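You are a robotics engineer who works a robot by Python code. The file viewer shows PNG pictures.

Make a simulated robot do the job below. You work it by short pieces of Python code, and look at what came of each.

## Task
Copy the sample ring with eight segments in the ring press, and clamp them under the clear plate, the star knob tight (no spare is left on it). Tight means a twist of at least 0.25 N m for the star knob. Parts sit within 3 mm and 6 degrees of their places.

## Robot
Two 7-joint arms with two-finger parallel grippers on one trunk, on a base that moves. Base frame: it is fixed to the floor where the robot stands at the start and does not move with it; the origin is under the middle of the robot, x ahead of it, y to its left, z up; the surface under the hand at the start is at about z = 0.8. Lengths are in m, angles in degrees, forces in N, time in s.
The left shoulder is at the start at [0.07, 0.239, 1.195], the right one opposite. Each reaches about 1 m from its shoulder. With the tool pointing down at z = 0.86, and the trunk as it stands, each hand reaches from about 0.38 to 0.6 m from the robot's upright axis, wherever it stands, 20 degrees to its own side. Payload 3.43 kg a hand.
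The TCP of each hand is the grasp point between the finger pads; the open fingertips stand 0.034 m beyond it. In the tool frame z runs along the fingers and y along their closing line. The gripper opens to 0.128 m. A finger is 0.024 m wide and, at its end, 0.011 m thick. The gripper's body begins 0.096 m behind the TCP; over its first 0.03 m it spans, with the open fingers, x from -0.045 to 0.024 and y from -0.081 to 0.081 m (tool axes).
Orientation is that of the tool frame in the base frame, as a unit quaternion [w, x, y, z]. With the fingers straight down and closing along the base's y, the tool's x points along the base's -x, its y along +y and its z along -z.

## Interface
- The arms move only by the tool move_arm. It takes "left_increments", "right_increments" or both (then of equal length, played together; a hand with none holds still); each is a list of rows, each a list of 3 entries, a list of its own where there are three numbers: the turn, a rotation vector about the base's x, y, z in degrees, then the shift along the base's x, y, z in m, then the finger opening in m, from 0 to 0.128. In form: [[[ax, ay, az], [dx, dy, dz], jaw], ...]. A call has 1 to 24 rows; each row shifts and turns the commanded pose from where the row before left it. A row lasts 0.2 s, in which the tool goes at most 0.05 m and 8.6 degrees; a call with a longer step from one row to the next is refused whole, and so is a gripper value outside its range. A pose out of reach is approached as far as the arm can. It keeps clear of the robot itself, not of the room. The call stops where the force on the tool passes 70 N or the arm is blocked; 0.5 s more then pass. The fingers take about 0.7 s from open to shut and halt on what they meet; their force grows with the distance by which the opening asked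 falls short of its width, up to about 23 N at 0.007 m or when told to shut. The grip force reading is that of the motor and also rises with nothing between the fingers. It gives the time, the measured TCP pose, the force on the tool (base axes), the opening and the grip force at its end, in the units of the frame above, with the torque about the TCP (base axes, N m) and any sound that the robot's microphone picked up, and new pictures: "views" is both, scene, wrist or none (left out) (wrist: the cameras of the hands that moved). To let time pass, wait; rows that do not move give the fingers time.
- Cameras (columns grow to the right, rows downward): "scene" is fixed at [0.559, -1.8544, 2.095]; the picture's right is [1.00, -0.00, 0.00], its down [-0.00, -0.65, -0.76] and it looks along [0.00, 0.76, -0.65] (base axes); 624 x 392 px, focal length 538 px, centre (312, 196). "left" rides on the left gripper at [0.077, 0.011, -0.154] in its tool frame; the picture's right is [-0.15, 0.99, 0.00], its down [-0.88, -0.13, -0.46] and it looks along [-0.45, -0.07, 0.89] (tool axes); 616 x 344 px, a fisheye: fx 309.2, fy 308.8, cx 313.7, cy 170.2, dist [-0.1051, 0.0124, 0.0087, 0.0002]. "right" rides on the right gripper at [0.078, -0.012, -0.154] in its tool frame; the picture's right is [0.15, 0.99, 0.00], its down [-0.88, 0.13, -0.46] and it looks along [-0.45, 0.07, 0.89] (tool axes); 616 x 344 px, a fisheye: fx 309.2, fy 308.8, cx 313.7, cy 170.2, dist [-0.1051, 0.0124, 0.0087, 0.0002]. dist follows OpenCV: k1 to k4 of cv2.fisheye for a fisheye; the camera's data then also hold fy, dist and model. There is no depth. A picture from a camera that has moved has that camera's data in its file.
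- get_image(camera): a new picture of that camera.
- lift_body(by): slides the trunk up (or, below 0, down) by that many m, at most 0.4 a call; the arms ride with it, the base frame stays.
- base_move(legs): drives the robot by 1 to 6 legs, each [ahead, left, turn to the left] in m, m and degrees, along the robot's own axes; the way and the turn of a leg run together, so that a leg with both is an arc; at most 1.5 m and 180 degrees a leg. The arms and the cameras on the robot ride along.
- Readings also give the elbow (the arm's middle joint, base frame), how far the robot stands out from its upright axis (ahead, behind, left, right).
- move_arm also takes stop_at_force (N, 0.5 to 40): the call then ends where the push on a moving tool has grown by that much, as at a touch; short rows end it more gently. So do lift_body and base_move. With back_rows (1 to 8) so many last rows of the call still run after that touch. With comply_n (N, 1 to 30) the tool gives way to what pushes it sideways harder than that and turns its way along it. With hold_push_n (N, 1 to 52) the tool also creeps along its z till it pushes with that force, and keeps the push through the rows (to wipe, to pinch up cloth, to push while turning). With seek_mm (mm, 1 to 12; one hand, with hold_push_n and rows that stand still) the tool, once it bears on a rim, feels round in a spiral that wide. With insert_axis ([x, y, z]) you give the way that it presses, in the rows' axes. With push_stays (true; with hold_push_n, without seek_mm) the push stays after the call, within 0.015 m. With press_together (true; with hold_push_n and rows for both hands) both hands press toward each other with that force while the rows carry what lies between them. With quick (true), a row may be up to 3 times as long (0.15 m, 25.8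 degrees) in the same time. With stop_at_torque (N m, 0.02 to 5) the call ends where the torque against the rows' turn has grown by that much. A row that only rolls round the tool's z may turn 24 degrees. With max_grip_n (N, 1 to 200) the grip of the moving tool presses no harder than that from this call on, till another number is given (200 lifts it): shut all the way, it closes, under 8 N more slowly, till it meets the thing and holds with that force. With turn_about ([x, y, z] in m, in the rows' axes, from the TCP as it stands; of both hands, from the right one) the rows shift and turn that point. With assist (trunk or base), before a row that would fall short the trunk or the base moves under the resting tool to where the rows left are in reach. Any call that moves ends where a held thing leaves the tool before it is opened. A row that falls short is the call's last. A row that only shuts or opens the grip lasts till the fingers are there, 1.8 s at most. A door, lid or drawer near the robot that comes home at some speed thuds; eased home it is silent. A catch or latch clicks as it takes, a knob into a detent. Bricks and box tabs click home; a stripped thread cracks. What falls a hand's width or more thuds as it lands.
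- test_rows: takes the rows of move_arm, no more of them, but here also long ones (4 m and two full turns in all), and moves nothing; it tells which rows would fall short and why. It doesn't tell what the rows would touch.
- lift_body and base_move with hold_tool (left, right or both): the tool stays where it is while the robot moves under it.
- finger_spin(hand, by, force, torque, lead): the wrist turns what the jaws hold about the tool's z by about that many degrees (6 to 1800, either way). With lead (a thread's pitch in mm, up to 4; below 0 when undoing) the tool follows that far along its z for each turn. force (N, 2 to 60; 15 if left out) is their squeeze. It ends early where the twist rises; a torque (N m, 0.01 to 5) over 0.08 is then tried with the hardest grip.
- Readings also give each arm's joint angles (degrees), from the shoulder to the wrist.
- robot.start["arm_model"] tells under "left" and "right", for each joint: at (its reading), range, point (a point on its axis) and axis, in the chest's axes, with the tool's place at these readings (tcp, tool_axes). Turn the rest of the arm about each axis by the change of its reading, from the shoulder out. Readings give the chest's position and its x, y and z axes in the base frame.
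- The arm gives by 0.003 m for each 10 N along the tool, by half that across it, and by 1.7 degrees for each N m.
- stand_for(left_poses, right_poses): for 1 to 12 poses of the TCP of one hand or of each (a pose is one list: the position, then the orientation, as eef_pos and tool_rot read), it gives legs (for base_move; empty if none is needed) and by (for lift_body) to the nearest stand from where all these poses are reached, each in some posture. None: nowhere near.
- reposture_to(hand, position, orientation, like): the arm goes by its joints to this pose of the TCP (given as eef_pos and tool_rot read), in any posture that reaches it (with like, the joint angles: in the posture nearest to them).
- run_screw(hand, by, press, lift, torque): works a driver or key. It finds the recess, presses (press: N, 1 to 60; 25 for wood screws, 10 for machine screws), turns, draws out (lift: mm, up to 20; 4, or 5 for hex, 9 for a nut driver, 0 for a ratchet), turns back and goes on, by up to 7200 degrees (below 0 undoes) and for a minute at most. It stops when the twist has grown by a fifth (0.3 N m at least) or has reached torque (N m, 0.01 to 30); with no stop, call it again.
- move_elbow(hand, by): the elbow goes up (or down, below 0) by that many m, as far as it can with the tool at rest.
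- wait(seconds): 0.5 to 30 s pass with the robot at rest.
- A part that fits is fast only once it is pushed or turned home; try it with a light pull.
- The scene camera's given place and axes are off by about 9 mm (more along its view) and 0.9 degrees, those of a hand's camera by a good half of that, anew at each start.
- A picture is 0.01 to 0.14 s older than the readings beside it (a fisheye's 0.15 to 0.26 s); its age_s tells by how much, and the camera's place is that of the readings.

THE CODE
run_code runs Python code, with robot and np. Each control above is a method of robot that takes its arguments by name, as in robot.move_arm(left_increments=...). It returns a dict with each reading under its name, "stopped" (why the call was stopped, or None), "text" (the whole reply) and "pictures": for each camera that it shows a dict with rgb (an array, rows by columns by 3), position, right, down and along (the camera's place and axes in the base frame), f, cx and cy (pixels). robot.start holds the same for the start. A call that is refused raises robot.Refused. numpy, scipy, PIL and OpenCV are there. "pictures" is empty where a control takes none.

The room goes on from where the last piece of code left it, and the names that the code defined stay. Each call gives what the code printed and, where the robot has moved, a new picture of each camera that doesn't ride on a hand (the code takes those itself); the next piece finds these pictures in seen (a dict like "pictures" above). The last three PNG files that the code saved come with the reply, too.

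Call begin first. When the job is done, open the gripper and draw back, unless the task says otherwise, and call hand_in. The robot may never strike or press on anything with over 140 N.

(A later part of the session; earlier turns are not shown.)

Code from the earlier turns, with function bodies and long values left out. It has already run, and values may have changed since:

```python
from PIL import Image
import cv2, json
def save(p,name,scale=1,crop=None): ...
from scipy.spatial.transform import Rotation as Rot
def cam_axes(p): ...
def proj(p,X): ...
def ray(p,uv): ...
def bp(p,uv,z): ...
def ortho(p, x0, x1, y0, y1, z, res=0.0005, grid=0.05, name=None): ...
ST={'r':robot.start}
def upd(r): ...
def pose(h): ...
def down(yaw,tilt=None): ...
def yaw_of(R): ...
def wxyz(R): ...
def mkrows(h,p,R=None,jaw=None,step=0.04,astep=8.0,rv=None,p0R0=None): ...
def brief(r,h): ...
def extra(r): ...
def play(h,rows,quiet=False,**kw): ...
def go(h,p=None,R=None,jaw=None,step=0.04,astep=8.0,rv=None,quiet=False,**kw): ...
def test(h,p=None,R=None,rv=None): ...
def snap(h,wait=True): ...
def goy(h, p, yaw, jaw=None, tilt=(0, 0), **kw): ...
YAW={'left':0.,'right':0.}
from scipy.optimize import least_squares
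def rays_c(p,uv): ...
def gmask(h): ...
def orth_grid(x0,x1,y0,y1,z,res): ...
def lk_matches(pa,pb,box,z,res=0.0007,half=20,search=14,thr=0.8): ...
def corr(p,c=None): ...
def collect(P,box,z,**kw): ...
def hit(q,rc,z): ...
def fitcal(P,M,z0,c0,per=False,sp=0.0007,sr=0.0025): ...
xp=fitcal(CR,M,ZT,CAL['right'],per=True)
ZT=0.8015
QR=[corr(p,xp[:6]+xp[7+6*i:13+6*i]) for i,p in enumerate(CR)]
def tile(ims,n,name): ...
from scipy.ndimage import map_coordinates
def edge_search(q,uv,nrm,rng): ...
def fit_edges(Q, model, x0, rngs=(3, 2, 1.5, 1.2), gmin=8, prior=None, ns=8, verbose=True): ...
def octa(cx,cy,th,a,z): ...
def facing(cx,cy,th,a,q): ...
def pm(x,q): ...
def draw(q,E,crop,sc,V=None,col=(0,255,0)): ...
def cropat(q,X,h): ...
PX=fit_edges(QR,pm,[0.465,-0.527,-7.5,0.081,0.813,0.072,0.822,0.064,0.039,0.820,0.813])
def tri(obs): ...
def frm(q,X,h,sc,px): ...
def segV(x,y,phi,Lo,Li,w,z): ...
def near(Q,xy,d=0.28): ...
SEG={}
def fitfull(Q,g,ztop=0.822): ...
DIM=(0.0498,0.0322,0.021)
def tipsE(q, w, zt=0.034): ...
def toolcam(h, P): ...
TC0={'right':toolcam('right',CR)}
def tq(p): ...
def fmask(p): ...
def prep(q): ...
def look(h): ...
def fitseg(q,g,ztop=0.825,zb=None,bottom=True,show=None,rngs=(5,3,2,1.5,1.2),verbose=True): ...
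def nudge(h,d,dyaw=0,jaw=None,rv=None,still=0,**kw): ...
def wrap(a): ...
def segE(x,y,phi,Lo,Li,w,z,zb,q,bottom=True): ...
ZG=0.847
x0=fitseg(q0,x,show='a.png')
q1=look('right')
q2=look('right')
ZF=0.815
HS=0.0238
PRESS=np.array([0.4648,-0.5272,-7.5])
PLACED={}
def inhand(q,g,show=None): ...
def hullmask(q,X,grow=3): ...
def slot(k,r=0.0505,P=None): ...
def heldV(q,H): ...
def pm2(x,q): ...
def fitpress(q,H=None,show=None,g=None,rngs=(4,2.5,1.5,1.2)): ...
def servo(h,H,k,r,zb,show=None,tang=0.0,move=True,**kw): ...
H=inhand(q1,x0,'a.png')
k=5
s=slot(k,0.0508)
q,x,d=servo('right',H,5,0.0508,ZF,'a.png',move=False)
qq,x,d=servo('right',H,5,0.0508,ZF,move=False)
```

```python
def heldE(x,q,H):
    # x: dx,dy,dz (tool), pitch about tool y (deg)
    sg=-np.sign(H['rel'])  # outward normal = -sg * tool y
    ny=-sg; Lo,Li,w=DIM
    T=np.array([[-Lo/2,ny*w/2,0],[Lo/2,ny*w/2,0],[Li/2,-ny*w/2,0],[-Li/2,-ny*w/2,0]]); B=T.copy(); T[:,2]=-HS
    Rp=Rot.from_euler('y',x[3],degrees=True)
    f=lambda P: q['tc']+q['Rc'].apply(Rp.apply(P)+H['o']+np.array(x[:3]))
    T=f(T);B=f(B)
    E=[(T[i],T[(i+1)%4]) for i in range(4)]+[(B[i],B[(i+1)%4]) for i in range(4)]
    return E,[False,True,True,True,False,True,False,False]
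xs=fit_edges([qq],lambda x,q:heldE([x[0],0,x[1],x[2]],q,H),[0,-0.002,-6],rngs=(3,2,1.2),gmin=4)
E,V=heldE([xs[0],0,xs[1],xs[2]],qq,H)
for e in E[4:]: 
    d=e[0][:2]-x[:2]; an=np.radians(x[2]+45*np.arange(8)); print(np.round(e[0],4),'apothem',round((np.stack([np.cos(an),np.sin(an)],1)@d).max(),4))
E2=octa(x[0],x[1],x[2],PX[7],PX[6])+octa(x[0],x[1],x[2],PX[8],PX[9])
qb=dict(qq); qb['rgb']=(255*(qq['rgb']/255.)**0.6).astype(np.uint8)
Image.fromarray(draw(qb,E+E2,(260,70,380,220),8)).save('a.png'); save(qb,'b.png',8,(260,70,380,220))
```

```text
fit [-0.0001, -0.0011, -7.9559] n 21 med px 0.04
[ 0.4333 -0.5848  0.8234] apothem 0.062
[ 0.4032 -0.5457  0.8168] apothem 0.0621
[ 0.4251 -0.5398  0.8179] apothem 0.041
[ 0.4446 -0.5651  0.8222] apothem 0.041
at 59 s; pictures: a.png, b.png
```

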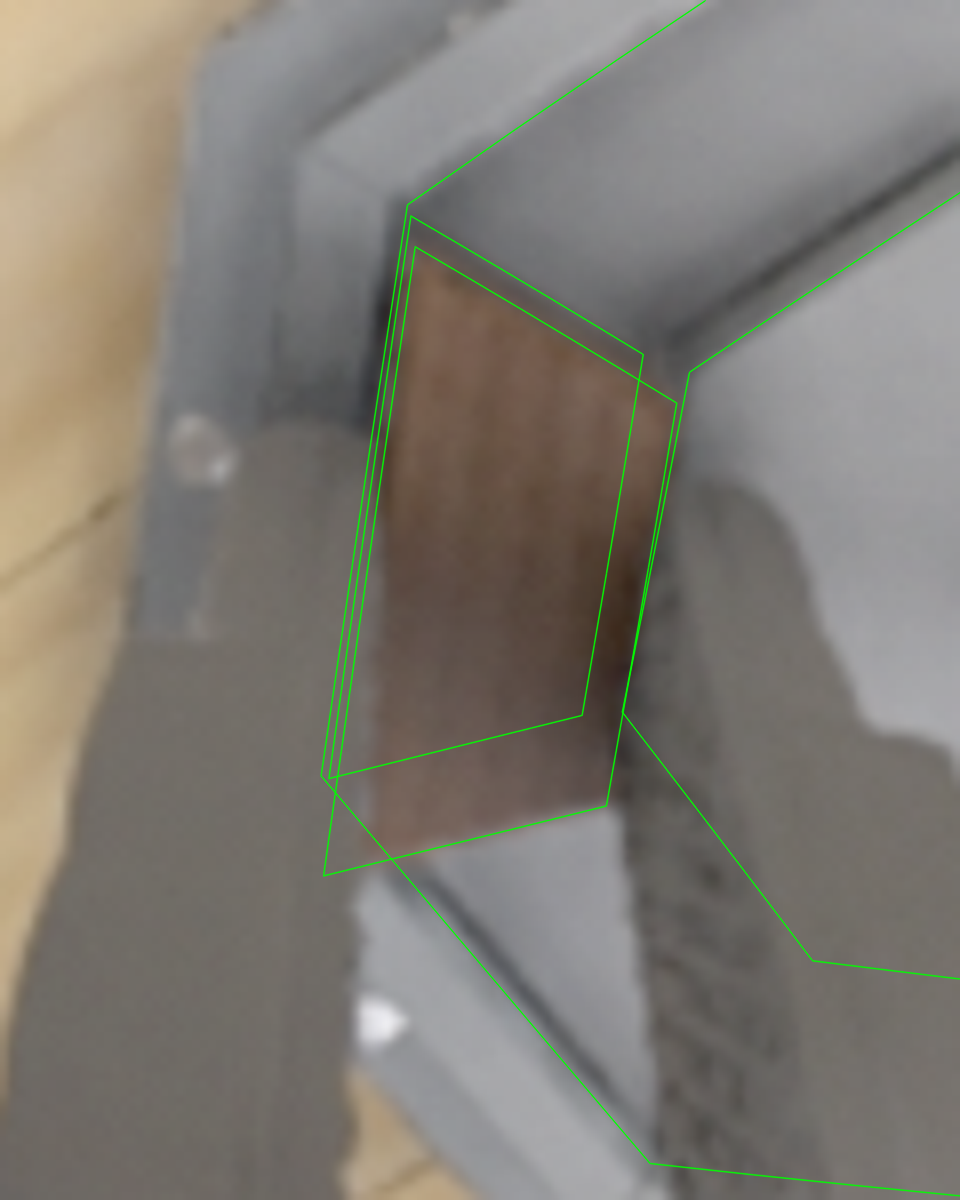

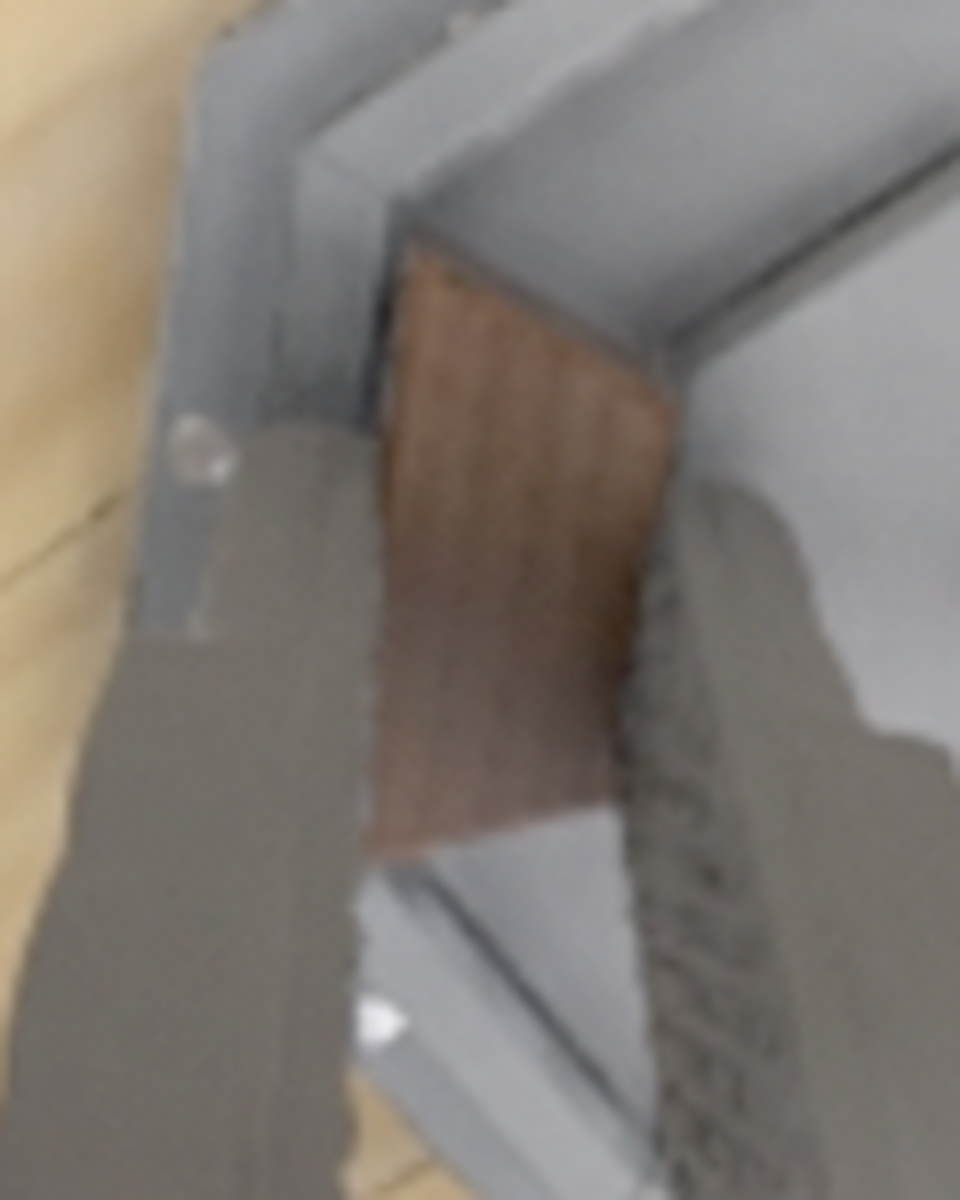

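```python
def heldfit(q,H,g=(0,0,0)):
    xs=fit_edges([q],lambda x,q:heldE([x[0],0,x[1],x[2]],q,H),list(g),rngs=(4,2.5,1.2),gmin=4); return xs
nudge('right',np.array([0.793,0.609,0])*0.0013+np.array([-0.61,0.79,0])*0.001+[0,0,0.0015])
qa,x,d=servo('right',H,5,0.0500,ZF,move=False)
r=nudge('right',[0,0,-0.008],step=0.0007,stop_at_force=5)
qq,x,d=servo('right',H,5,0.0500,ZF,move=False); print(qq['tc'],qq['tcp'],ST['r']['right_ft_force'],ST['r']['right_moment'])
heldfit(qq,H,(0,-0.001,-3))
tile([np.array(Image.fromarray((255*(p['rgb']/255.)**0.6).astype(np.uint8)).crop((270,80,370,200)).resize((500,600),Image.BICUBIC)) for p in (q2,qa,qq)],3,'a.png')
```

```text
>> right joints allow a turn about the tool's z of: [270.0, -60.0]
t=59.4 right p=[0.4265, -0.5595, 0.8634] yaw=-52.2 tilt=[-0.3, 0.2] F=[-1.5, -0.3, 0.7] M=[-0.02, 0.03, -0.03] w=0.0205 gf=23.5 j=[32.9, 87.7, -45.6, 112.3, -96.6, 79.0, -103.3] stop=None
fit [0.4662, -0.5271, -7.5699, -0.0014] n 106 med px 0.14
servo d mm [-0.   0.8 -4. ] dyaw -0.24 tilt [-0.32  0.07]
   >> right joints allow a turn about the tool's z of: [270.0, -60.0]
   >> stopped in row 7 (right hand): the force on the tool changed by as much as was asked; the commanded pose now lies on the row's line, as far along as the tool got
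t=61.7 right p=[0.4269, -0.5601, 0.8634] yaw=-52.5 tilt=[-0.7, -0.1] F=[-0.6, -2.1, 1.6] M=[-0.06, 0.09, -0.04] w=0.0205 gf=23.0 j=[33.0, 87.2, -45.5, 112.1, -96.9, 79.9, -103.0] stop=stopped in row 7 (right hand): the force on the tool changed by as much as was asked; the commanded pose now lies on the row's line, as far along as the tool got
fit [0.4661, -0.527, -7.342, -0.0005] n 104 med px 0.15
servo d mm [-0.1  0.9 -3.2] dyaw 0.16 tilt [-0.39  0.16]
[ 0.42789794 -0.55958092  0.86400084] [ 0.4267 -0.5602  0.8634] [-1.6, -3.1, 0.2] [-0.14, 0.18, -0.08]
fit [-0.0001, -0.0006, -7.5611] n 19 med px 0.05
at 62 s; pictures: scene, a.png
```

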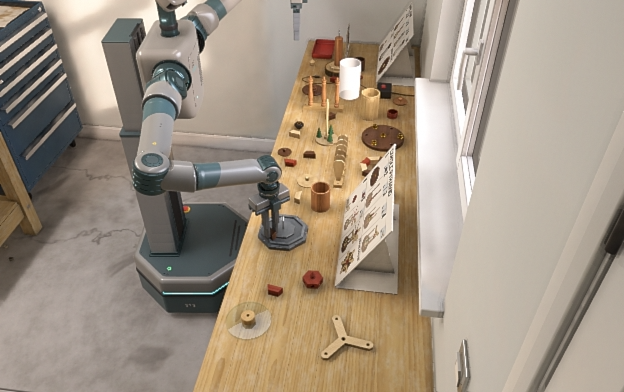

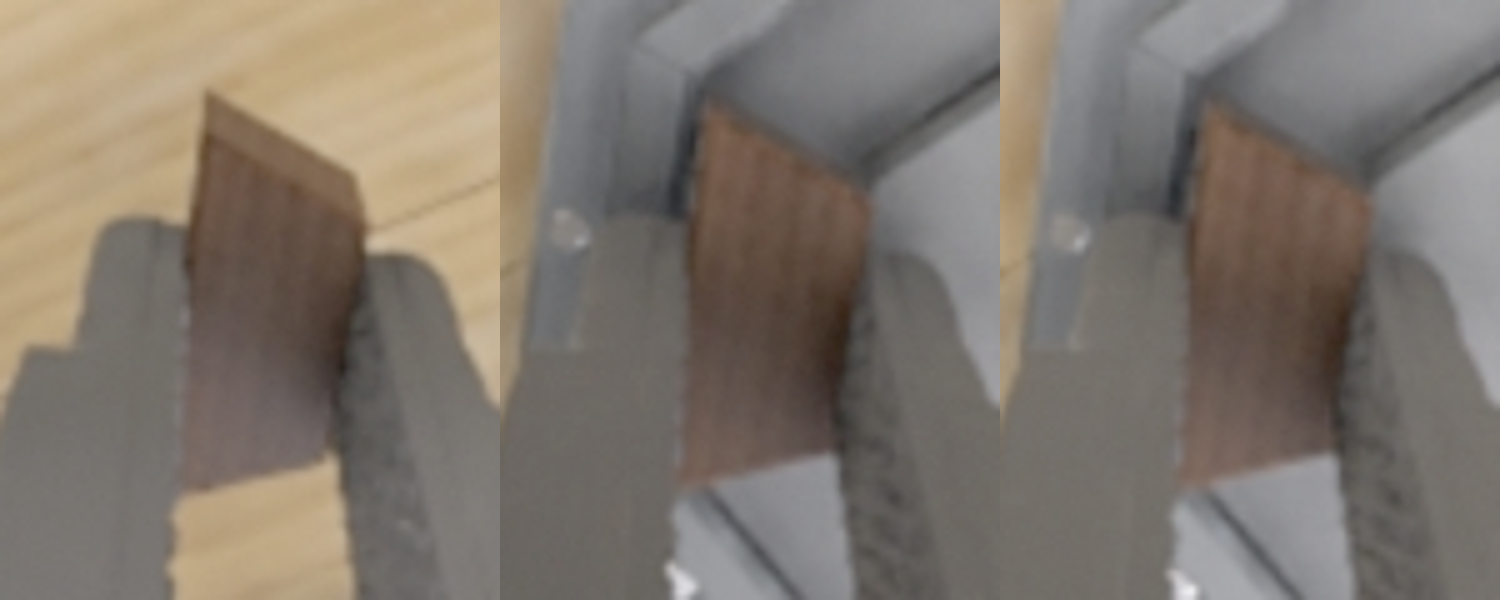

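```python
nudge('right',np.array([-0.45,-0.89,0])*0.0006)
upd(robot.wait(seconds=1)); brief(ST['r'],'right')
nudge('right',[0,0,0],jaw=0.027)
qa=look('right')
nudge('right',[0,0,0.03],step=0.01)
qb=look('right')
def bright(p,crop,sc,g=0.6):
    return np.array(Image.fromarray((255*(p['rgb']/255.)**g).astype(np.uint8)).crop(crop).resize(((crop[2]-crop[0])*sc,(crop[3]-crop[1])*sc),Image.BICUBIC))
tile([bright(p,(265,60,375,200),6) for p in (qa,qb)],2,'a.png')
```

```text
>> right joints allow a turn about the tool's z of: [270.0, -60.0]
t=62.4 right p=[0.4267, -0.5601, 0.8634] yaw=-52.6 tilt=[-0.4, 0.2] F=[-1.4, -3.2, 0.1] M=[-0.11, 0.08, -0.05] w=0.0205 gf=23.2 j=[32.9, 87.4, -45.5, 112.1, -96.6, 79.4, -103.0] stop=None
t=63.4 right p=[0.4264, -0.5592, 0.8649] yaw=-52.6 tilt=[-0.2, 0.2] F=[-2.3, -2.3, 0.5] M=[-0.12, 0.06, -0.08] w=0.0205 gf=23.0 j=[32.8, 87.6, -45.6, 112.3, -96.6, 79.1, -102.9] stop=None
   >> right joints allow a turn about the tool's z of: [270.0, -60.0]
t=64.2 right p=[0.4264, -0.5574, 0.8626] yaw=-52.5 tilt=[0.1, 0.1] F=[-0.4, 0.6, 0.4] M=[0.03, 0.01, -0.02] w=0.0264 gf=0.1 j=[32.6, 87.9, -45.7, 112.7, -96.7, 78.4, -102.7] stop=None
   >> right joints allow a turn about the tool's z of: [270.0, -60.0]
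t=65.9 right p=[0.4259, -0.5606, 0.8939] yaw=-52.5 tilt=[0.1, 0.1] F=[-0.7, -0.1, -0.4] M=[-0.03, -0.02, -0.02] w=0.0264 gf=0.1 j=[34.4, 89.2, -43.7, 113.4, -94.3, 81.5, -103.2] stop=None
at 66 s; pictures: scene, a.png
```

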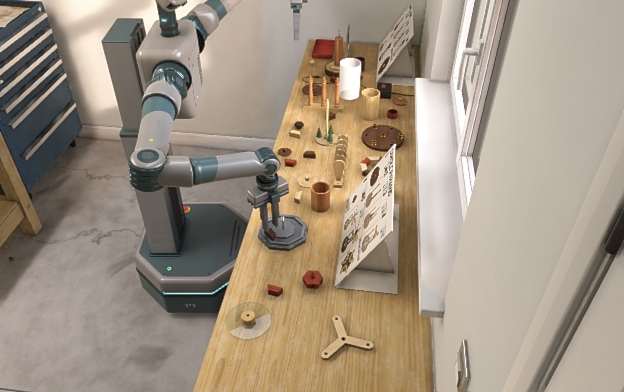

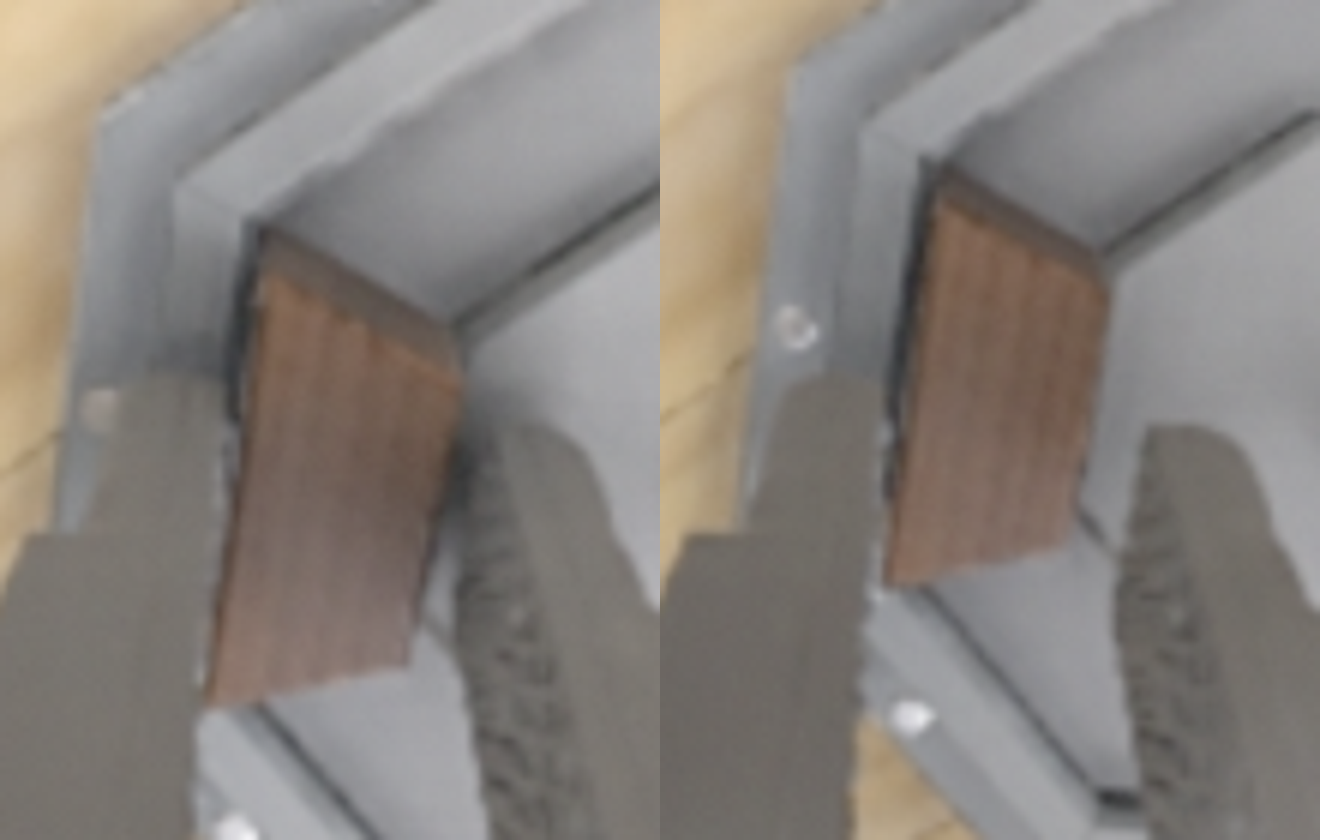

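```python
PLACED[5]='D'
nudge('right',[0,0,0.04],jaw=0.1)
V=[]
for p,yw in (([0.45,-0.55,0.935],-10),([0.47,-0.545,0.935],-100),([0.44,-0.54,0.935],-190),([0.44,-0.52,0.935],-280)):
    goy('right',p,yw,quiet=True); V.append(look('right'))
def seg6(x,q):
    c=np.array(x[:3]); Rm=Rot.from_euler('z',x[3],degrees=True)*Rot.from_euler('xy',x[4:6],degrees=True)
    qq=dict(position=Rm.inv().apply(q['position']-c))
    E,Vv=segE(0,0,0,*DIM,0,-HS,qq,False)
    return [(Rm.apply(a)+c,Rm.apply(b)+c) for a,b in E],Vv
def shifted(q,x):
    # put the camera so that the press fit x lands on PRESS
    q=dict(q); Rz=Rot.from_euler('z',PRESS[2]-x[2],degrees=True); c=np.array([x[0],x[1],x[3]]); c0=np.array([PRESS[0],PRESS[1],0])
    q['position']=Rz.apply(q['position']-c)+c0
    for k in ('right','down','along'): q[k]=Rz.apply(q[k])
    return q
VS=[shifted(q,fitpress(q)) for q in V]
s=slot(5,0.05)
x6=fit_edges(VS,seg6,[s[0],s[1],0.84,s[2],0,0],rngs=(4,2.5,1.5,1.2))
def rt(x,k):
    a=np.radians(PRESS[2]+45*k); d=np.array(x[:2])-PRESS[:2]; return round(1000*(d[0]*np.cos(a)+d[1]*np.sin(a)),2),round(1000*(-d[0]*np.sin(a)+d[1]*np.cos(a)),2)
print(rt(x6,5))
ims=[]
for q in VS:
    b=dict(q); b['rgb']=(255*(q['rgb']/255.)**0.7).astype(np.uint8); E,Vv=seg6(x6,q); ims.append(draw(b,E,cropat(q,[0.455,-0.535,0.82],85),4,Vv))
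tile(ims,2,'a.png')
```

```text
>> right joints allow a turn about the tool's z of: [270.0, -60.0]
t=67.4 right p=[0.4256, -0.559, 0.9334] yaw=-52.5 tilt=[-0.0, 0.3] F=[0.7, 0.4, -0.6] M=[0.0, 0.03, -0.04] w=0.0999 gf=0.1 j=[37.3, 90.0, -40.6, 114.2, -91.2, 86.7, -103.2] stop=None
   >> right joints allow a turn about the tool's z of: [310.0, -20.0]
   >> right joints allow a turn about the tool's z of: [220.0, -110.0]
   >> right joints allow a turn about the tool's z of: [130.0, -210.0]
   >> right joints allow a turn about the tool's z of: [40.0, -300.0]
fit [0.4658, -0.5272, -7.2998, -0.0005] n 150 med px 0.19
fit [0.4651, -0.5269, -7.7501, -0.0009] n 152 med px 0.22
fit [0.4645, -0.5279, -7.5243, 0.0013] n 155 med px 0.14
fit [0.4643, -0.5262, -7.4481, 0.0002] n 162 med px 0.21
fit [0.4246, -0.5576, 0.8399, 217.2061, 0.0164, -5.7986] n 96 med px 0.11
(np.float64(50.43), np.float64(-0.32))
at 80 s; pictures: scene, a.png
```

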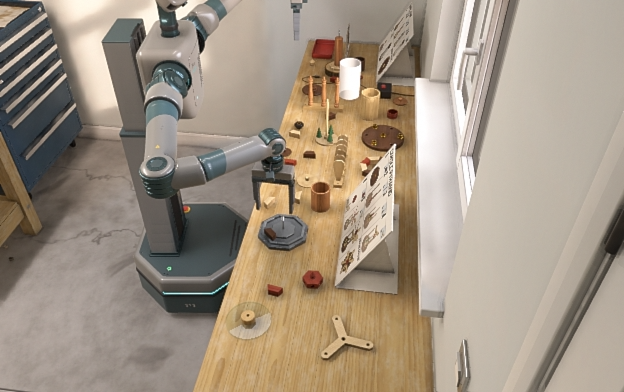

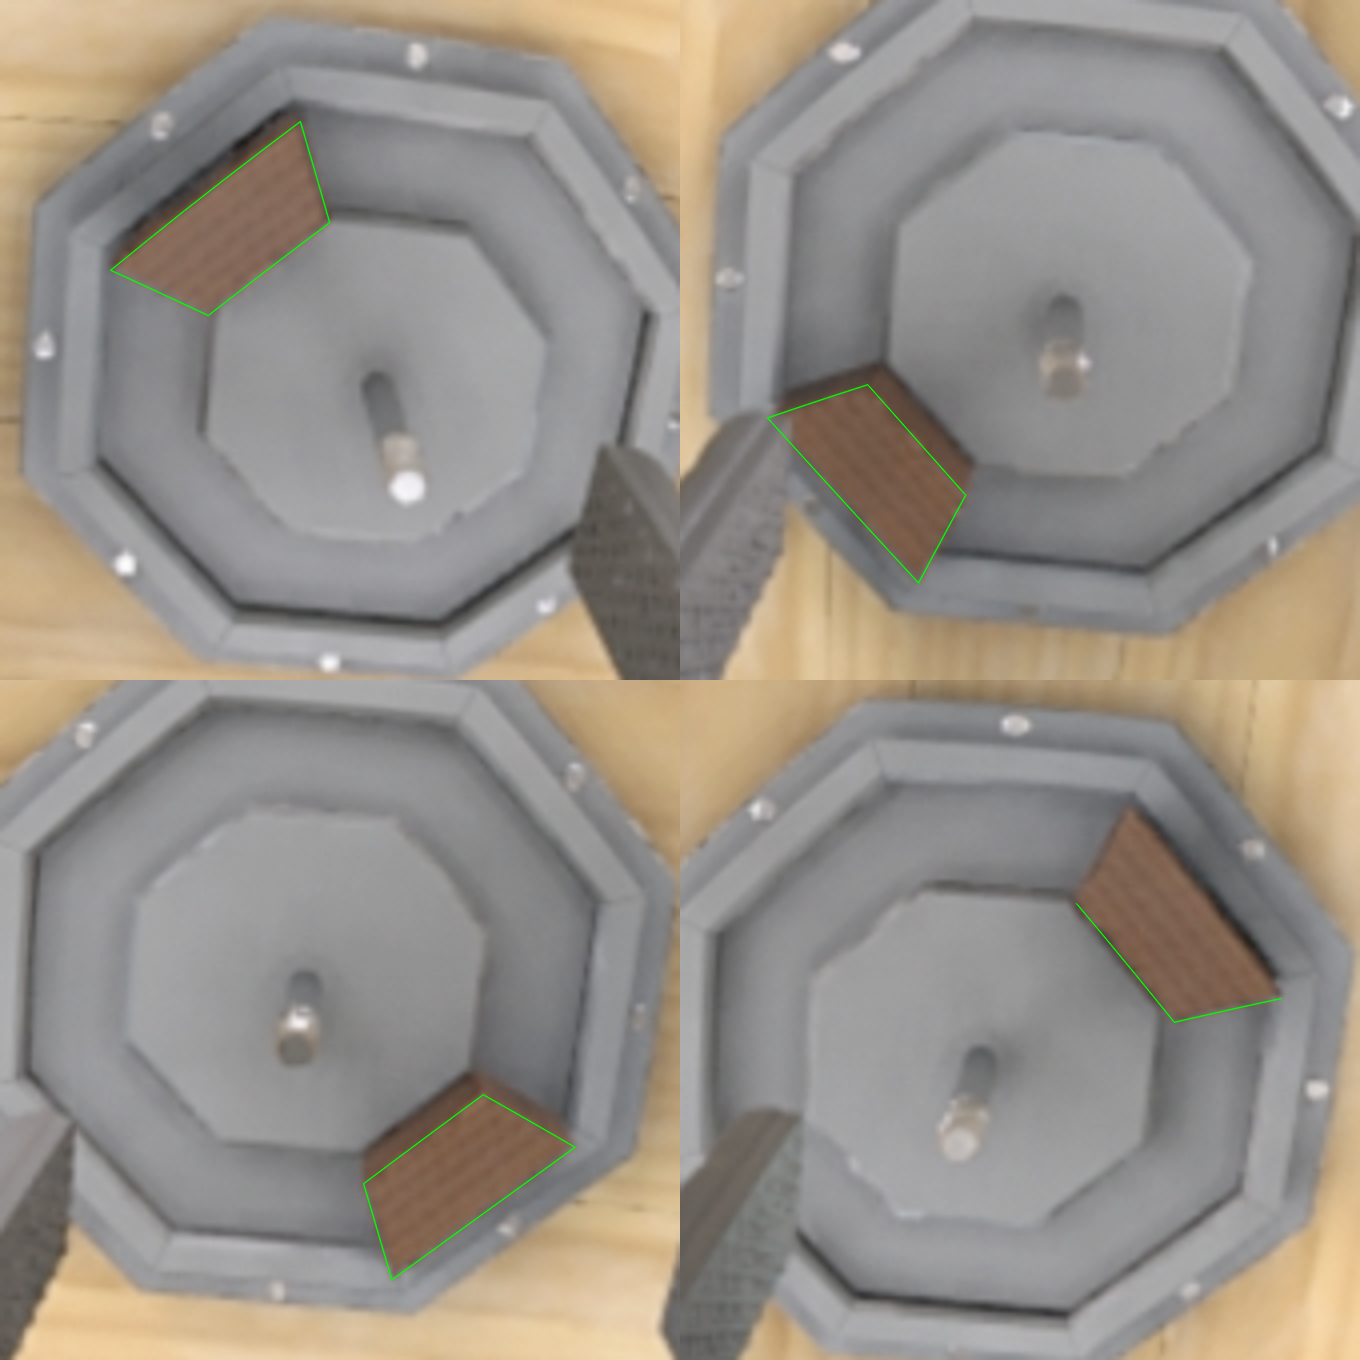

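```python
s=SEG['LB']; fit_edges(near(QR,s),seg6,[s[0],s[1],0.825,s[2],0,0],rngs=(2.5,1.5,1.2))
s=SEG['DA']; fit_edges(near(QR,s),seg6,[s[0],s[1],0.825,s[2],0,0],rngs=(2.5,1.5,1.2))
fit_edges(VS,seg6,[x6[0],x6[1],0.8395,x6[3],0,0],rngs=(1.5,1.2),prior=lambda x:x[4:6]*10)
rows_o=[];rows_i=[]
allv=QR+VS
for q in allv:
    prep(q)
    for k in range(8):
        if k==5 and any(q is v for v in VS): continue
        a=np.radians(PRESS[2]+45*k); n=np.array([np.cos(a),np.sin(a),0]); t=np.array([-n[1],n[0],0]); c=np.array([PRESS[0],PRESS[1],0.8228])
        for lst,a0,sg in ((rows_o,0.0626,-1),(rows_i,0.0377,1)):
            rr=a0+np.arange(-0.008,0.008,0.00005); tt=np.linspace(-0.008,0.008,9)
            uv=proj(q,c+rr[None,:,None]*n+tt[:,None,None]*t)
            ui=np.round(uv).astype(int)
            if ui[...,0].min()<2 or ui[...,1].min()<2 or ui[...,0].max()>613 or ui[...,1].max()>341 or q['mask'][ui[...,1],ui[...,0]].min()==0: continue
            g=map_coordinates(q['rgb'][...,1].astype(float),[uv[...,1],uv[...,0]],order=3).mean(0)
            v=q['position']-(c+a0*n); lst.append((sg*(v@n)/v[2],g/np.percentile(g,90)))
def prof(lst,a0):
    im=np.zeros((800,320*2),np.uint8)
    bins=np.linspace(-0.4,0.8,41)
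    for i in range(40):
        sel=[g for o,g in lst if bins[i]<=o<bins[i+1]]
        if sel: im[i*20:(i+1)*20]=np.repeat(np.clip(np.median(sel,0)*230,0,255),2)[None,:640]
    im=np.dstack([im]*3).copy()
    for mm in range(int(a0*1000)-7,int(a0*1000)+9):
        u=int((mm/1000-a0+0.008)/0.00005*2); cv2.putText(im,str(mm),(u-8,12),0,0.4,(255,0,0),1)
        for vv in range(20,800,40): cv2.line(im,(u,vv),(u,vv+4),(255,0,0),1)
    for o in np.arange(-0.2,0.81,0.2): cv2.putText(im,'%.1f'%o,(0,int((o+0.4)/1.2*800)),0,0.45,(0,255,0),1)
    return im
tile([prof(rows_o,0.0626),prof(rows_i,0.0377)],2,'a.png')
```

```text
fit [0.5105, -0.3516, 0.8252, -7.4589, -0.5017, 2.1463] n 120 med px 0.13
fit [0.4454, -0.6959, 0.8252, -132.1957, -2.2005, -3.4832] n 220 med px 0.14
fit [0.4244, -0.5577, 0.8398, 217.3134, 0.0001, -0.0011] n 99 med px 0.14
at 80 s; pictures: a.png
```

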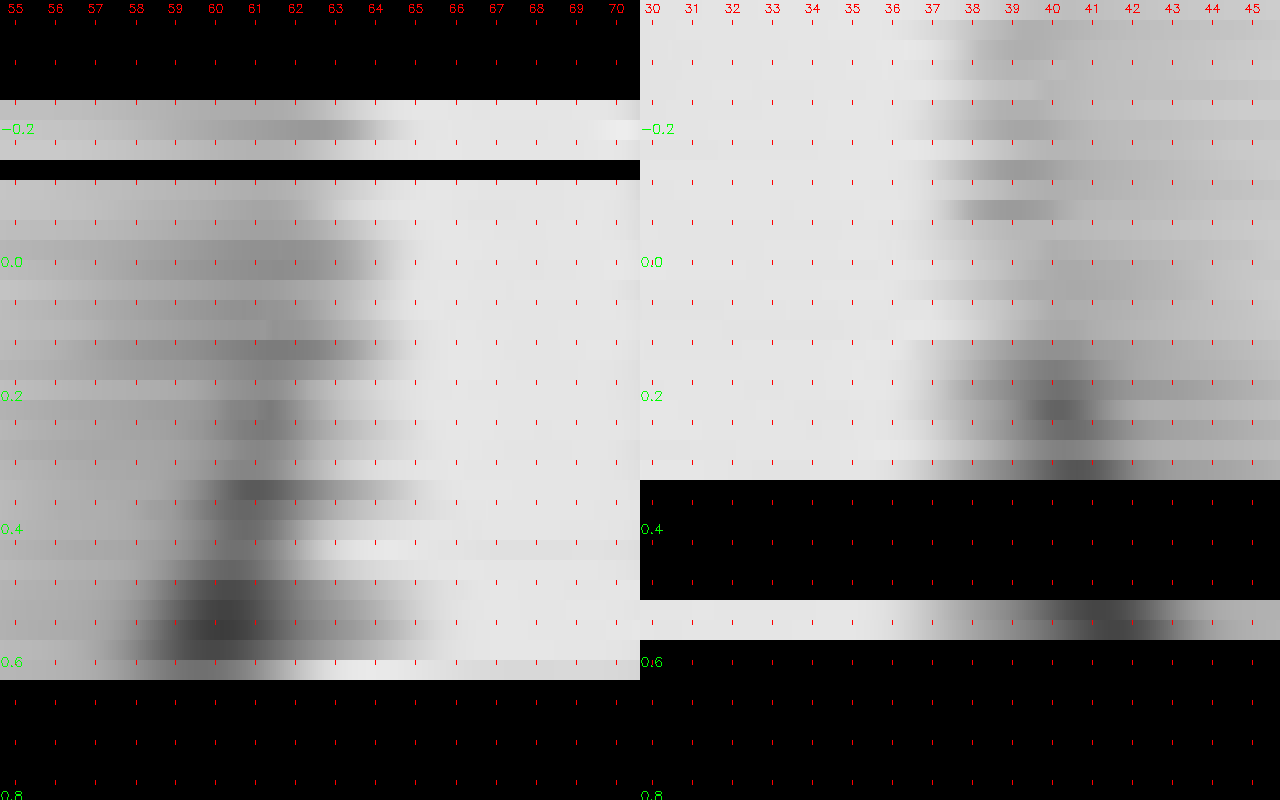

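```python
t=corr(TC0['right'])
for px in ((270,312),(230,437),(178,437),(130,540),(0,870),(765,385),(830,520),(880,530),(1000,745)):
    uv=(220+px[0]/5-0.4,60+px[1]/5-0.4); d=ray(t,uv); X=t['position']+d*(0.012-t['position'][0])/d[0]; print(px,'thick',round(abs(X[1])-0.0202,4),'above tip',round(0.034-X[2],4))
def circE(cx,cy,r,z,n=24):
    a=np.linspace(0,2*np.pi,n+1); P=np.stack([cx+r*np.cos(a),cy+r*np.sin(a),np.full(n+1,z)],1); return [(P[i],P[i+1]) for i in range(n)]
CUP=tri([(QR[0],(801/2,446/2)),(QR[5],(217/2,238/2)),(QR[12],(1133/2,408/2))])
tile([draw(q,circE(CUP[0],CUP[1],0.035,CUP[2])+circE(CUP[0],CUP[1],0.035,ZT),cropat(q,[CUP[0],CUP[1],0.86],65),4) for q in (QR[0],QR[5],QR[11])],3,'a.png')
```

```text
(270, 312) thick 0.0114 above tip 0.007
(230, 437) thick 0.0107 above tip 0.0463
(178, 437) thick 0.0157 above tip 0.0479
(130, 540) thick 0.016 above tip 0.0705
(0, 870) thick 0.0159 above tip 0.1154
(765, 385) thick 0.0102 above tip 0.0079
(830, 520) thick 0.0102 above tip 0.0465
(880, 530) thick 0.0157 above tip 0.0471
(1000, 745) thick 0.0169 above tip 0.0866
tri [ 0.5904 -0.3912  0.8898] [[-0.7, 1.1], [-0.6, 1.4], [-0.5, -0.9]]
at 80 s; pictures: a.png
```

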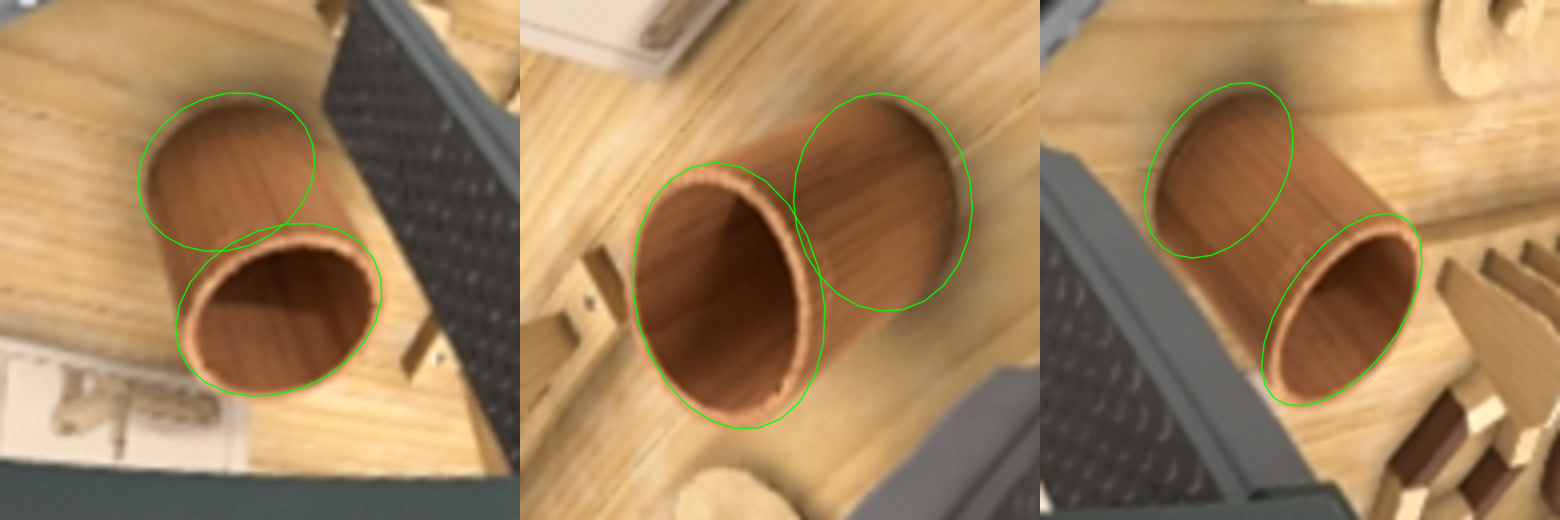

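```python
def orthohp(p,G,z):
    prep(p); uv=proj(p,G).astype(np.float32)
    g=cv2.cvtColor(p['rgb'],cv2.COLOR_RGB2GRAY).astype(np.float32)
    im=cv2.remap(g,uv[...,0],uv[...,1],cv2.INTER_CUBIC)
    col=cv2.remap(p['rgb'],uv[...,0],uv[...,1],cv2.INTER_LINEAR).astype(np.float32)
    m=cv2.remap(p['mask'],uv[...,0],uv[...,1],cv2.INTER_NEAREST)>0
    dist=np.linalg.norm(G[...,:2]-p['position'][:2],axis=-1); m&=dist<1.2*(p['position'][2]-z)
    wood=(col[...,0]>1.25*col[...,2])&(col[...,1]>0.70*col[...,0])&(col[...,0]>90)
    wood=cv2.medianBlur(wood.astype(np.uint8),5)>0
    im=np.log(im.clip(5)); im=cv2.GaussianBlur(im,(0,0),1.0); im=im-cv2.GaussianBlur(im,(0,0),5)
    return im,m&wood
MAPBOX=(0.28,0.70,-0.85,-0.22); MRES=0.0007
MG=orth_grid(*MAPBOX,xp[6],MRES)
acc=np.zeros(MG.shape[:2]); wt=np.zeros(MG.shape[:2])
for q in QR:
    im,m=orthohp(q,MG,xp[6]); m=cv2.erode(m.astype(np.uint8),np.ones((11,11),np.uint8))
    w=m/np.linalg.norm(MG-q['position'],axis=-1)**4; acc+=im*w; wt+=w
MAP=(acc/np.maximum(wt,1e-9)).astype(np.float32); MAPM=wt>0
for k in SEG:
    MAPM&=np.linalg.norm(MG[...,:2]-SEG[k][:2],axis=-1)>0.042
def withpose(q,c):
    q=corr(q,c); t=corr(TC0[q['hand']]); Rm=cam_axes(q).T@cam_axes(t); q['Rc']=Rot.from_matrix(Rm); q['tc']=q['position']-Rm@t['position']; return q
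def register(q,H=None,search=8,half=16,verbose=True,sp=0.0008):
    q=dict(prep(q))
    if H is not None:
        m=q['mask'].copy(); m[hullmask(q,heldV(q,H))]=0; qm=dict(q); qm['mask']=m
    else: qm=q
    im,m=orthohp(qm,MG,xp[6])
    ok=cv2.erode((m&MAPM).astype(np.uint8),np.ones((2*half+7,2*half+7),np.uint8),borderValue=0)>0
    s=half+search; UV=[];XB=[];WW=[]
    for i in range(s,ok.shape[0]-s,half//2+2):
        for j in range(s,ok.shape[1]-s,half//2+2):
            if not ok[i,j]: continue
            c=cv2.matchTemplate(MAP[i-s:i+s+1,j-s:j+s+1],im[i-half:i+half+1,j-half:j+half+1],cv2.TM_CCOEFF_NORMED)
            _,mx,_,(u,v)=cv2.minMaxLoc(c)
            if mx<0.7 or min(u,v)<1 or max(u,v)>2*search-1: continue
            n=c[v-1:v+2,u-1:u+2].astype(float)
            g=np.array([(n[2,1]-n[0,1])/2,(n[1,2]-n[1,0])/2]); Hs=np.array([[n[2,1]+n[0,1]-2*n[1,1],(n[2,2]+n[0,0]-n[0,2]-n[2,0])/4],[0,n[1,2]+n[1,0]-2*n[1,1]]]); Hs[1,0]=Hs[0,1]
            ev,Vv=np.linalg.eigh(-Hs)
            if ev[0]<0.003: continue
            d=-np.linalg.solve(Hs,g)
            if np.abs(d).max()>1.5: continue
            UV.append(MG[i,j]); XB.append(MG[i,j]-np.array([(v-search+d[0])*MRES,(u-search+d[1])*MRES,0])); WW.append(Vv@np.diag(np.sqrt(np.minimum(ev,0.1)/0.1))@Vv.T)
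    if len(UV)<15: print('register: too few',len(UV)); return q
    rc=rays_c(q,proj(q,np.array(UV))); XB=np.array(XB); WW=np.array(WW)
    def f(c):
        d=(hit(corr(q,c),rc,xp[6])-XB)[:,:2]
        return np.r_[np.einsum('nij,nj->ni',WW,d).ravel()/0.0002,c[:3]/sp,c[3:]/0.002]
    r=least_squares(f,np.zeros(6),loss='soft_l1',x_scale=0.001)
    q2=withpose(q,r.x)
    if verbose: print('reg n',len(UV),'res',round(np.median(np.abs(r.fun))*0.2,3),'dTCP mm',np.round((q2['tc']-q['tc'])*1000,2))
    return q2
Image.fromarray(np.clip(128+MAP*MAPM*2000,0,255).astype(np.uint8)).save('a.png')
VR=[register(q) for q in V]
for q in VR: fitpress(q)
x=fit_edges(VR,seg6,[x6[0],x6[1],0.8395,x6[3],0,0],rngs=(1.5,1.2),prior=lambda x:x[4:6]*10); print(rt(x,5))
for q in (qa,qb): fitpress(register(q))
```

```text
reg n 694 res 0.066 dTCP mm [-0.72  0.3   0.13]
reg n 328 res 0.061 dTCP mm [-0.44 -0.55  0.39]
reg n 536 res 0.087 dTCP mm [ 0.81  0.41 -1.39]
reg n 244 res 0.06 dTCP mm [ 0.2  -0.75 -0.47]
fit [0.4649, -0.527, -7.456, -0.0004] n 155 med px 0.19
fit [0.4648, -0.5274, -7.6646, -0.0005] n 153 med px 0.23
fit [0.4649, -0.5274, -7.5738, -0.0001] n 155 med px 0.13
fit [0.4649, -0.5271, -7.5661, -0.0002] n 163 med px 0.21
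fit [0.4245, -0.5577, 0.8399, 217.2538, 0.0001, -0.001] n 100 med px 0.13
(np.float64(50.5), np.float64(-0.33))
reg n 303 res 0.081 dTCP mm [-0.6  -0.87  1.13]
fit [0.465, -0.5274, -7.4153, -0.0003] n 111 med px 0.21
reg n 394 res 0.079 dTCP mm [0.31 0.12 0.86]
fit [0.4648, -0.5273, -7.5681, -0.0001] n 101 med px 0.15
at 80 s; pictures: a.png
```

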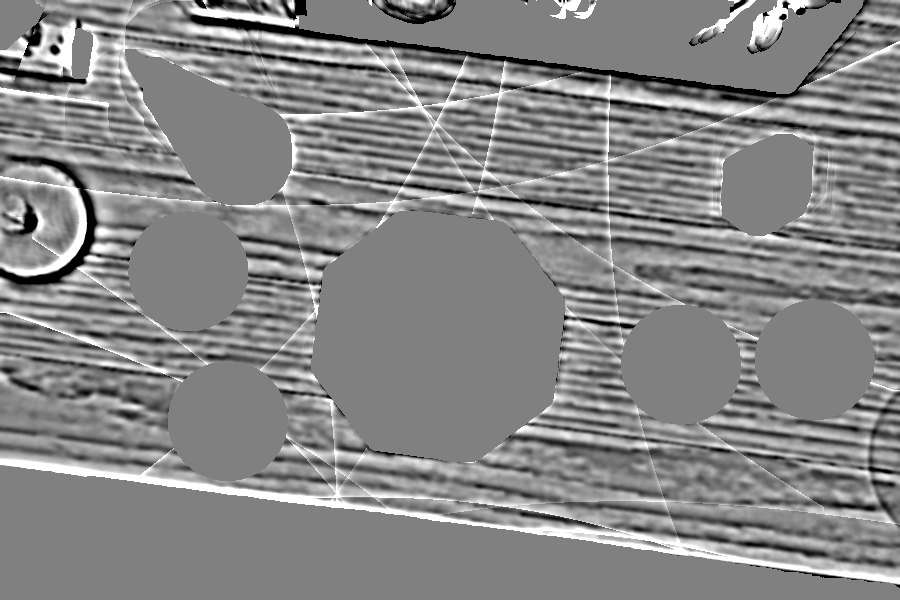

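```python
acc=np.zeros(MG.shape[:2]); wt=np.zeros(MG.shape[:2])
for q in QR:
    im,m=orthohp(q,MG,xp[6]); m=cv2.erode(m.astype(np.uint8),np.ones((25,25),np.uint8))
    w=m*np.minimum(cv2.distanceTransform(m,cv2.DIST_L2,3)/20,1)/np.linalg.norm(MG-q['position'],axis=-1)**4; acc+=im*w; wt+=w
MAP=(acc/np.maximum(wt,1e-9)).astype(np.float32); MAPM=wt>0
for k in SEG: MAPM&=np.linalg.norm(MG[...,:2]-SEG[k][:2],axis=-1)>0.042
PRESS=np.array([0.4649,-0.5272,-7.53]); ZF=0.816; RS=0.0507
def extra(r):
    known=('time','left_','right_','trunk travel','robot x','stands out','chest ','left joints allow','right joints allow','stopped in row')
    for l in r['text'].split('\n'):
        if not l.startswith(known) and l.strip(): print('   >>',l)
def pick(h,g,yaw,reg=True,ztr=0.96,jaw=0.04,fin=True):
    if pose(h)[0][2]<ztr-0.005: goy(h,[*pose(h)[0][:2],ztr],YAW[h],quiet=True)
    goy(h,[g[0],g[1],ztr],yaw,jaw=jaw,quiet=True)
    goy(h,[g[0],g[1],0.885],yaw,quiet=True)
    rel=90*np.sign(wrap(g[2]-yaw)); x=g
    for z in (0.868,ZG):
        q=look(h); q=register(q,verbose=False) if reg else q
        x=fitseg(q,x,verbose=False,show='a.png'); d=np.r_[x[:2]-q['tc'][:2],z-q['tc'][2]]; dy=wrap(x[2]-rel-yaw_of(q['Rc']))
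        print('pick d',np.round(d*1000,1),round(dy,1),np.round(x,4))
        if np.linalg.norm(d[:2])>0.009 or abs(dy)>8: raise RuntimeError('fit far off')
        if z==ZG: nudge(h,d,dy,quiet=True,stop_at_force=8)
        else: nudge(h,d,dy,quiet=True)
    nudge(h,[0,0,0],jaw=0.028,quiet=True)
    q0=look(h); q0=register(q0,verbose=False) if reg else q0
    x=fitseg(q0,x,verbose=False); print('before grip',np.round(q0['Rc'].inv().apply(np.r_[x[:2],ZT]-q0['tc'])*1000,1))
    nudge(h,[0,0,0],jaw=0.0)
    q1=look(h); q1=register(q1,verbose=False) if reg else q1
    H=dict(o=np.array([q0['Rc'].inv().apply(np.r_[x[:2],ZT]-q0['tc'])[0],0,q1['tc'][2]-ZT]),rel=rel)
    nudge(h,[0,0,0.03],quiet=True,step=0.015)
    q2=look(h); H=refit(q2,H,'b.png')
    goy(h,[*pose(h)[0][:2],ztr],YAW[h])
    return H
def heldE(x,q,H):
    ny=np.sign(H['rel']); Lo,Li,w=DIM
    T=np.array([[-Lo/2,ny*w/2,0],[Lo/2,ny*w/2,0],[Li/2,-ny*w/2,0],[-Li/2,-ny*w/2,0]]); B=T.copy(); T[:,2]=-HS
    Rp=Rot.from_euler('y',x[3],degrees=True)
    f=lambda P: q['tc']+q['Rc'].apply(Rp.apply(P)+H['o']+np.array(x[:3]))
    T=f(T);B=f(B)
    E=[(T[i],T[(i+1)%4]) for i in range(4)]+[(B[i],B[(i+1)%4]) for i in range(4)]
    return E,[False,True,False,True,False,True,False,False]
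def refit(q,H,show=None):
    q=dict(q); q['mask']=np.full((344,616),255,np.uint8); m=fmask(q); q['mask']=cv2.dilate(m,np.ones((3,3),np.uint8))
    xs=fit_edges([q],lambda x,q:heldE([x[0],0,x[1],x[2]],q,H),[0,0,0],rngs=(2.5,1.5,1.2),gmin=4,prior=lambda x:np.array([x[1]/0.002,x[2]/4]),verbose=False)
    print('held: o mm',np.round(H['o']*1000,1),'dx,dz mm',np.round(xs[:2]*1000,2),'pitch',round(xs[2],1))
    if show:
        E,Vv=heldE([xs[0],0,xs[1],xs[2]],q,H); Image.fromarray(draw(q,E,(265,70,375,200),6,Vv)).save(show)
    H=dict(H); H['pitch']=xs[2]; H['o']=H['o']+np.array([xs[0],0,0]); return H
def servo(h,H,k,r,zb,show=None,tang=0.0,move=True,gain=1.0,**kw):
    q=register(look(h),H,verbose=False); s=slot(k,r)
    t=np.array([-np.sin(np.radians(s[2])),np.cos(np.radians(s[2]))])
    dy=wrap(s[2]-H['rel']-yaw_of(q['Rc']))
    c=q['tc']+q['Rc'].apply(H['o'])
    tl=q['Rc'].as_matrix()[:,2]; rv=np.degrees(np.cross(tl,[0,0,-1.])); rv[2]=dy
    c2=q['tc']+(Rot.from_rotvec(rv,degrees=True)*q['Rc']).apply(H['o'])
    d=np.r_[s[:2]+tang*t-c2[:2],zb-c2[2]]
    print('servo at r,t',tuple(map(float,rt(c,k))),'zb',round(c[2],4),'rot err',np.round(rv,2),'F',ST['r'][h+'_ft_force'])
    if show:
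        E,Vv=heldE([0,0,0,0],q,H); b=dict(q); b['rgb']=(255*(q['rgb']/255.)**0.7).astype(np.uint8)
        Image.fromarray(draw(b,E[4:]+octa(*PRESS,0.0621,0.822)+octa(*PRESS,0.0394,0.822),(220,40,420,240),5)).save(show)
    if move: nudge(h,d*gain,rv=rv*gain,quiet=True,**kw)
    return q,c,d,rv
def carry(h,H,k,yaw,ztr=0.96):
    s=slot(k,RS+0.003); assert abs(wrap(s[2]-H['rel']-yaw))<3,(s,H,yaw)
    goy(h,[s[0],s[1],ztr],yaw+wrap(s[2]-H['rel']-yaw),quiet=True)
    goy(h,[s[0],s[1],0.91],YAW[h],quiet=True)
    servo(h,H,k,RS+0.003,0.846)
    servo(h,H,k,RS+0.003,0.846)
    nudge(h,[0,0,-0.018],step=0.003,stop_at_force=4)
    for i in range(5):
        q,c,d,rv=servo(h,H,k,RS,0.827,move=False,show='c.png')
        if np.linalg.norm(d[:2])<0.00035 and abs(rv[2])<0.4: break
        if i<4: nudge(h,d,rv=rv,quiet=True)
H=pick('right',SEG['LA'][:3],-120.5)
carry('right',H,6,-187.5)
```

```text
pick d [  1.3   0.5 -17. ] -0.8 [  0.4058  -0.3794 -31.4562]
pick d [ -0.9  -0.7 -22. ] 2.5 [  0.4058  -0.3799 -28.659 ]
before grip [-1.1 -2.5 43.8]
t=91.0 right p=[0.4081, -0.3792, 0.8457] yaw=-118.7 tilt=[-0.2, 0.3] F=[-0.3, -0.5, -0.5] M=[0.01, 0.0, 0.04] w=0.0207 gf=23.4 j=[37.7, 71.0, -48.7, 132.1, -107.1, 92.9, -6.4] stop=None
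held: o mm [-1.1  0.  44. ] dx,dz mm [-0.48 -0.19] pitch -2.6
t=94.1 right p=[0.409, -0.3808, 0.9593] yaw=-119.2 tilt=[-0.1, 0.1] F=[0.3, 0.3, -0.5] M=[0.04, 0.03, -0.02] w=0.0206 gf=22.9 j=[50.2, 71.7, -41.5, 135.1, -91.3, 105.3, -2.6] stop=None
servo at r,t (54.44, -2.7) zb 0.8677 rot err [ 0.51  0.09 -0.13] F [0.5, 0.0, -0.1]
servo at r,t (51.38, -1.07) zb 0.8461 rot err [-0.02  0.04 -0.13] F [0.6, -0.2, 0.0]
t=101.5 right p=[0.4595, -0.581, 0.8716] yaw=172.1 tilt=[0.0, 0.1] F=[0.1, 0.2, -0.5] M=[-0.04, 0.03, 0.0] w=0.0206 gf=23.1 j=[40.3, 84.0, -48.4, 105.2, -96.5, 83.5, 27.6] stop=None
servo at r,t (53.52, -0.52) zb 0.8277 rot err [-0.04 -0.07  0.36] F [0.6, -0.2, 0.5]
servo at r,t (50.98, 0.1) zb 0.8276 rot err [-0.12 -0.13 -0.13] F [-0.8, 0.0, 0.4]
servo at r,t (51.4, 0.11) zb 0.8263 rot err [-0.1  -0.14 -0.13] F [-0.2, 0.5, -0.7]
servo at r,t (50.86, 0.11) zb 0.8271 rot err [-0.13  0.36  0.35] F [-0.5, -0.6, -0.6]
at 105 s; pictures: scene, a.png, b.png, c.png
```

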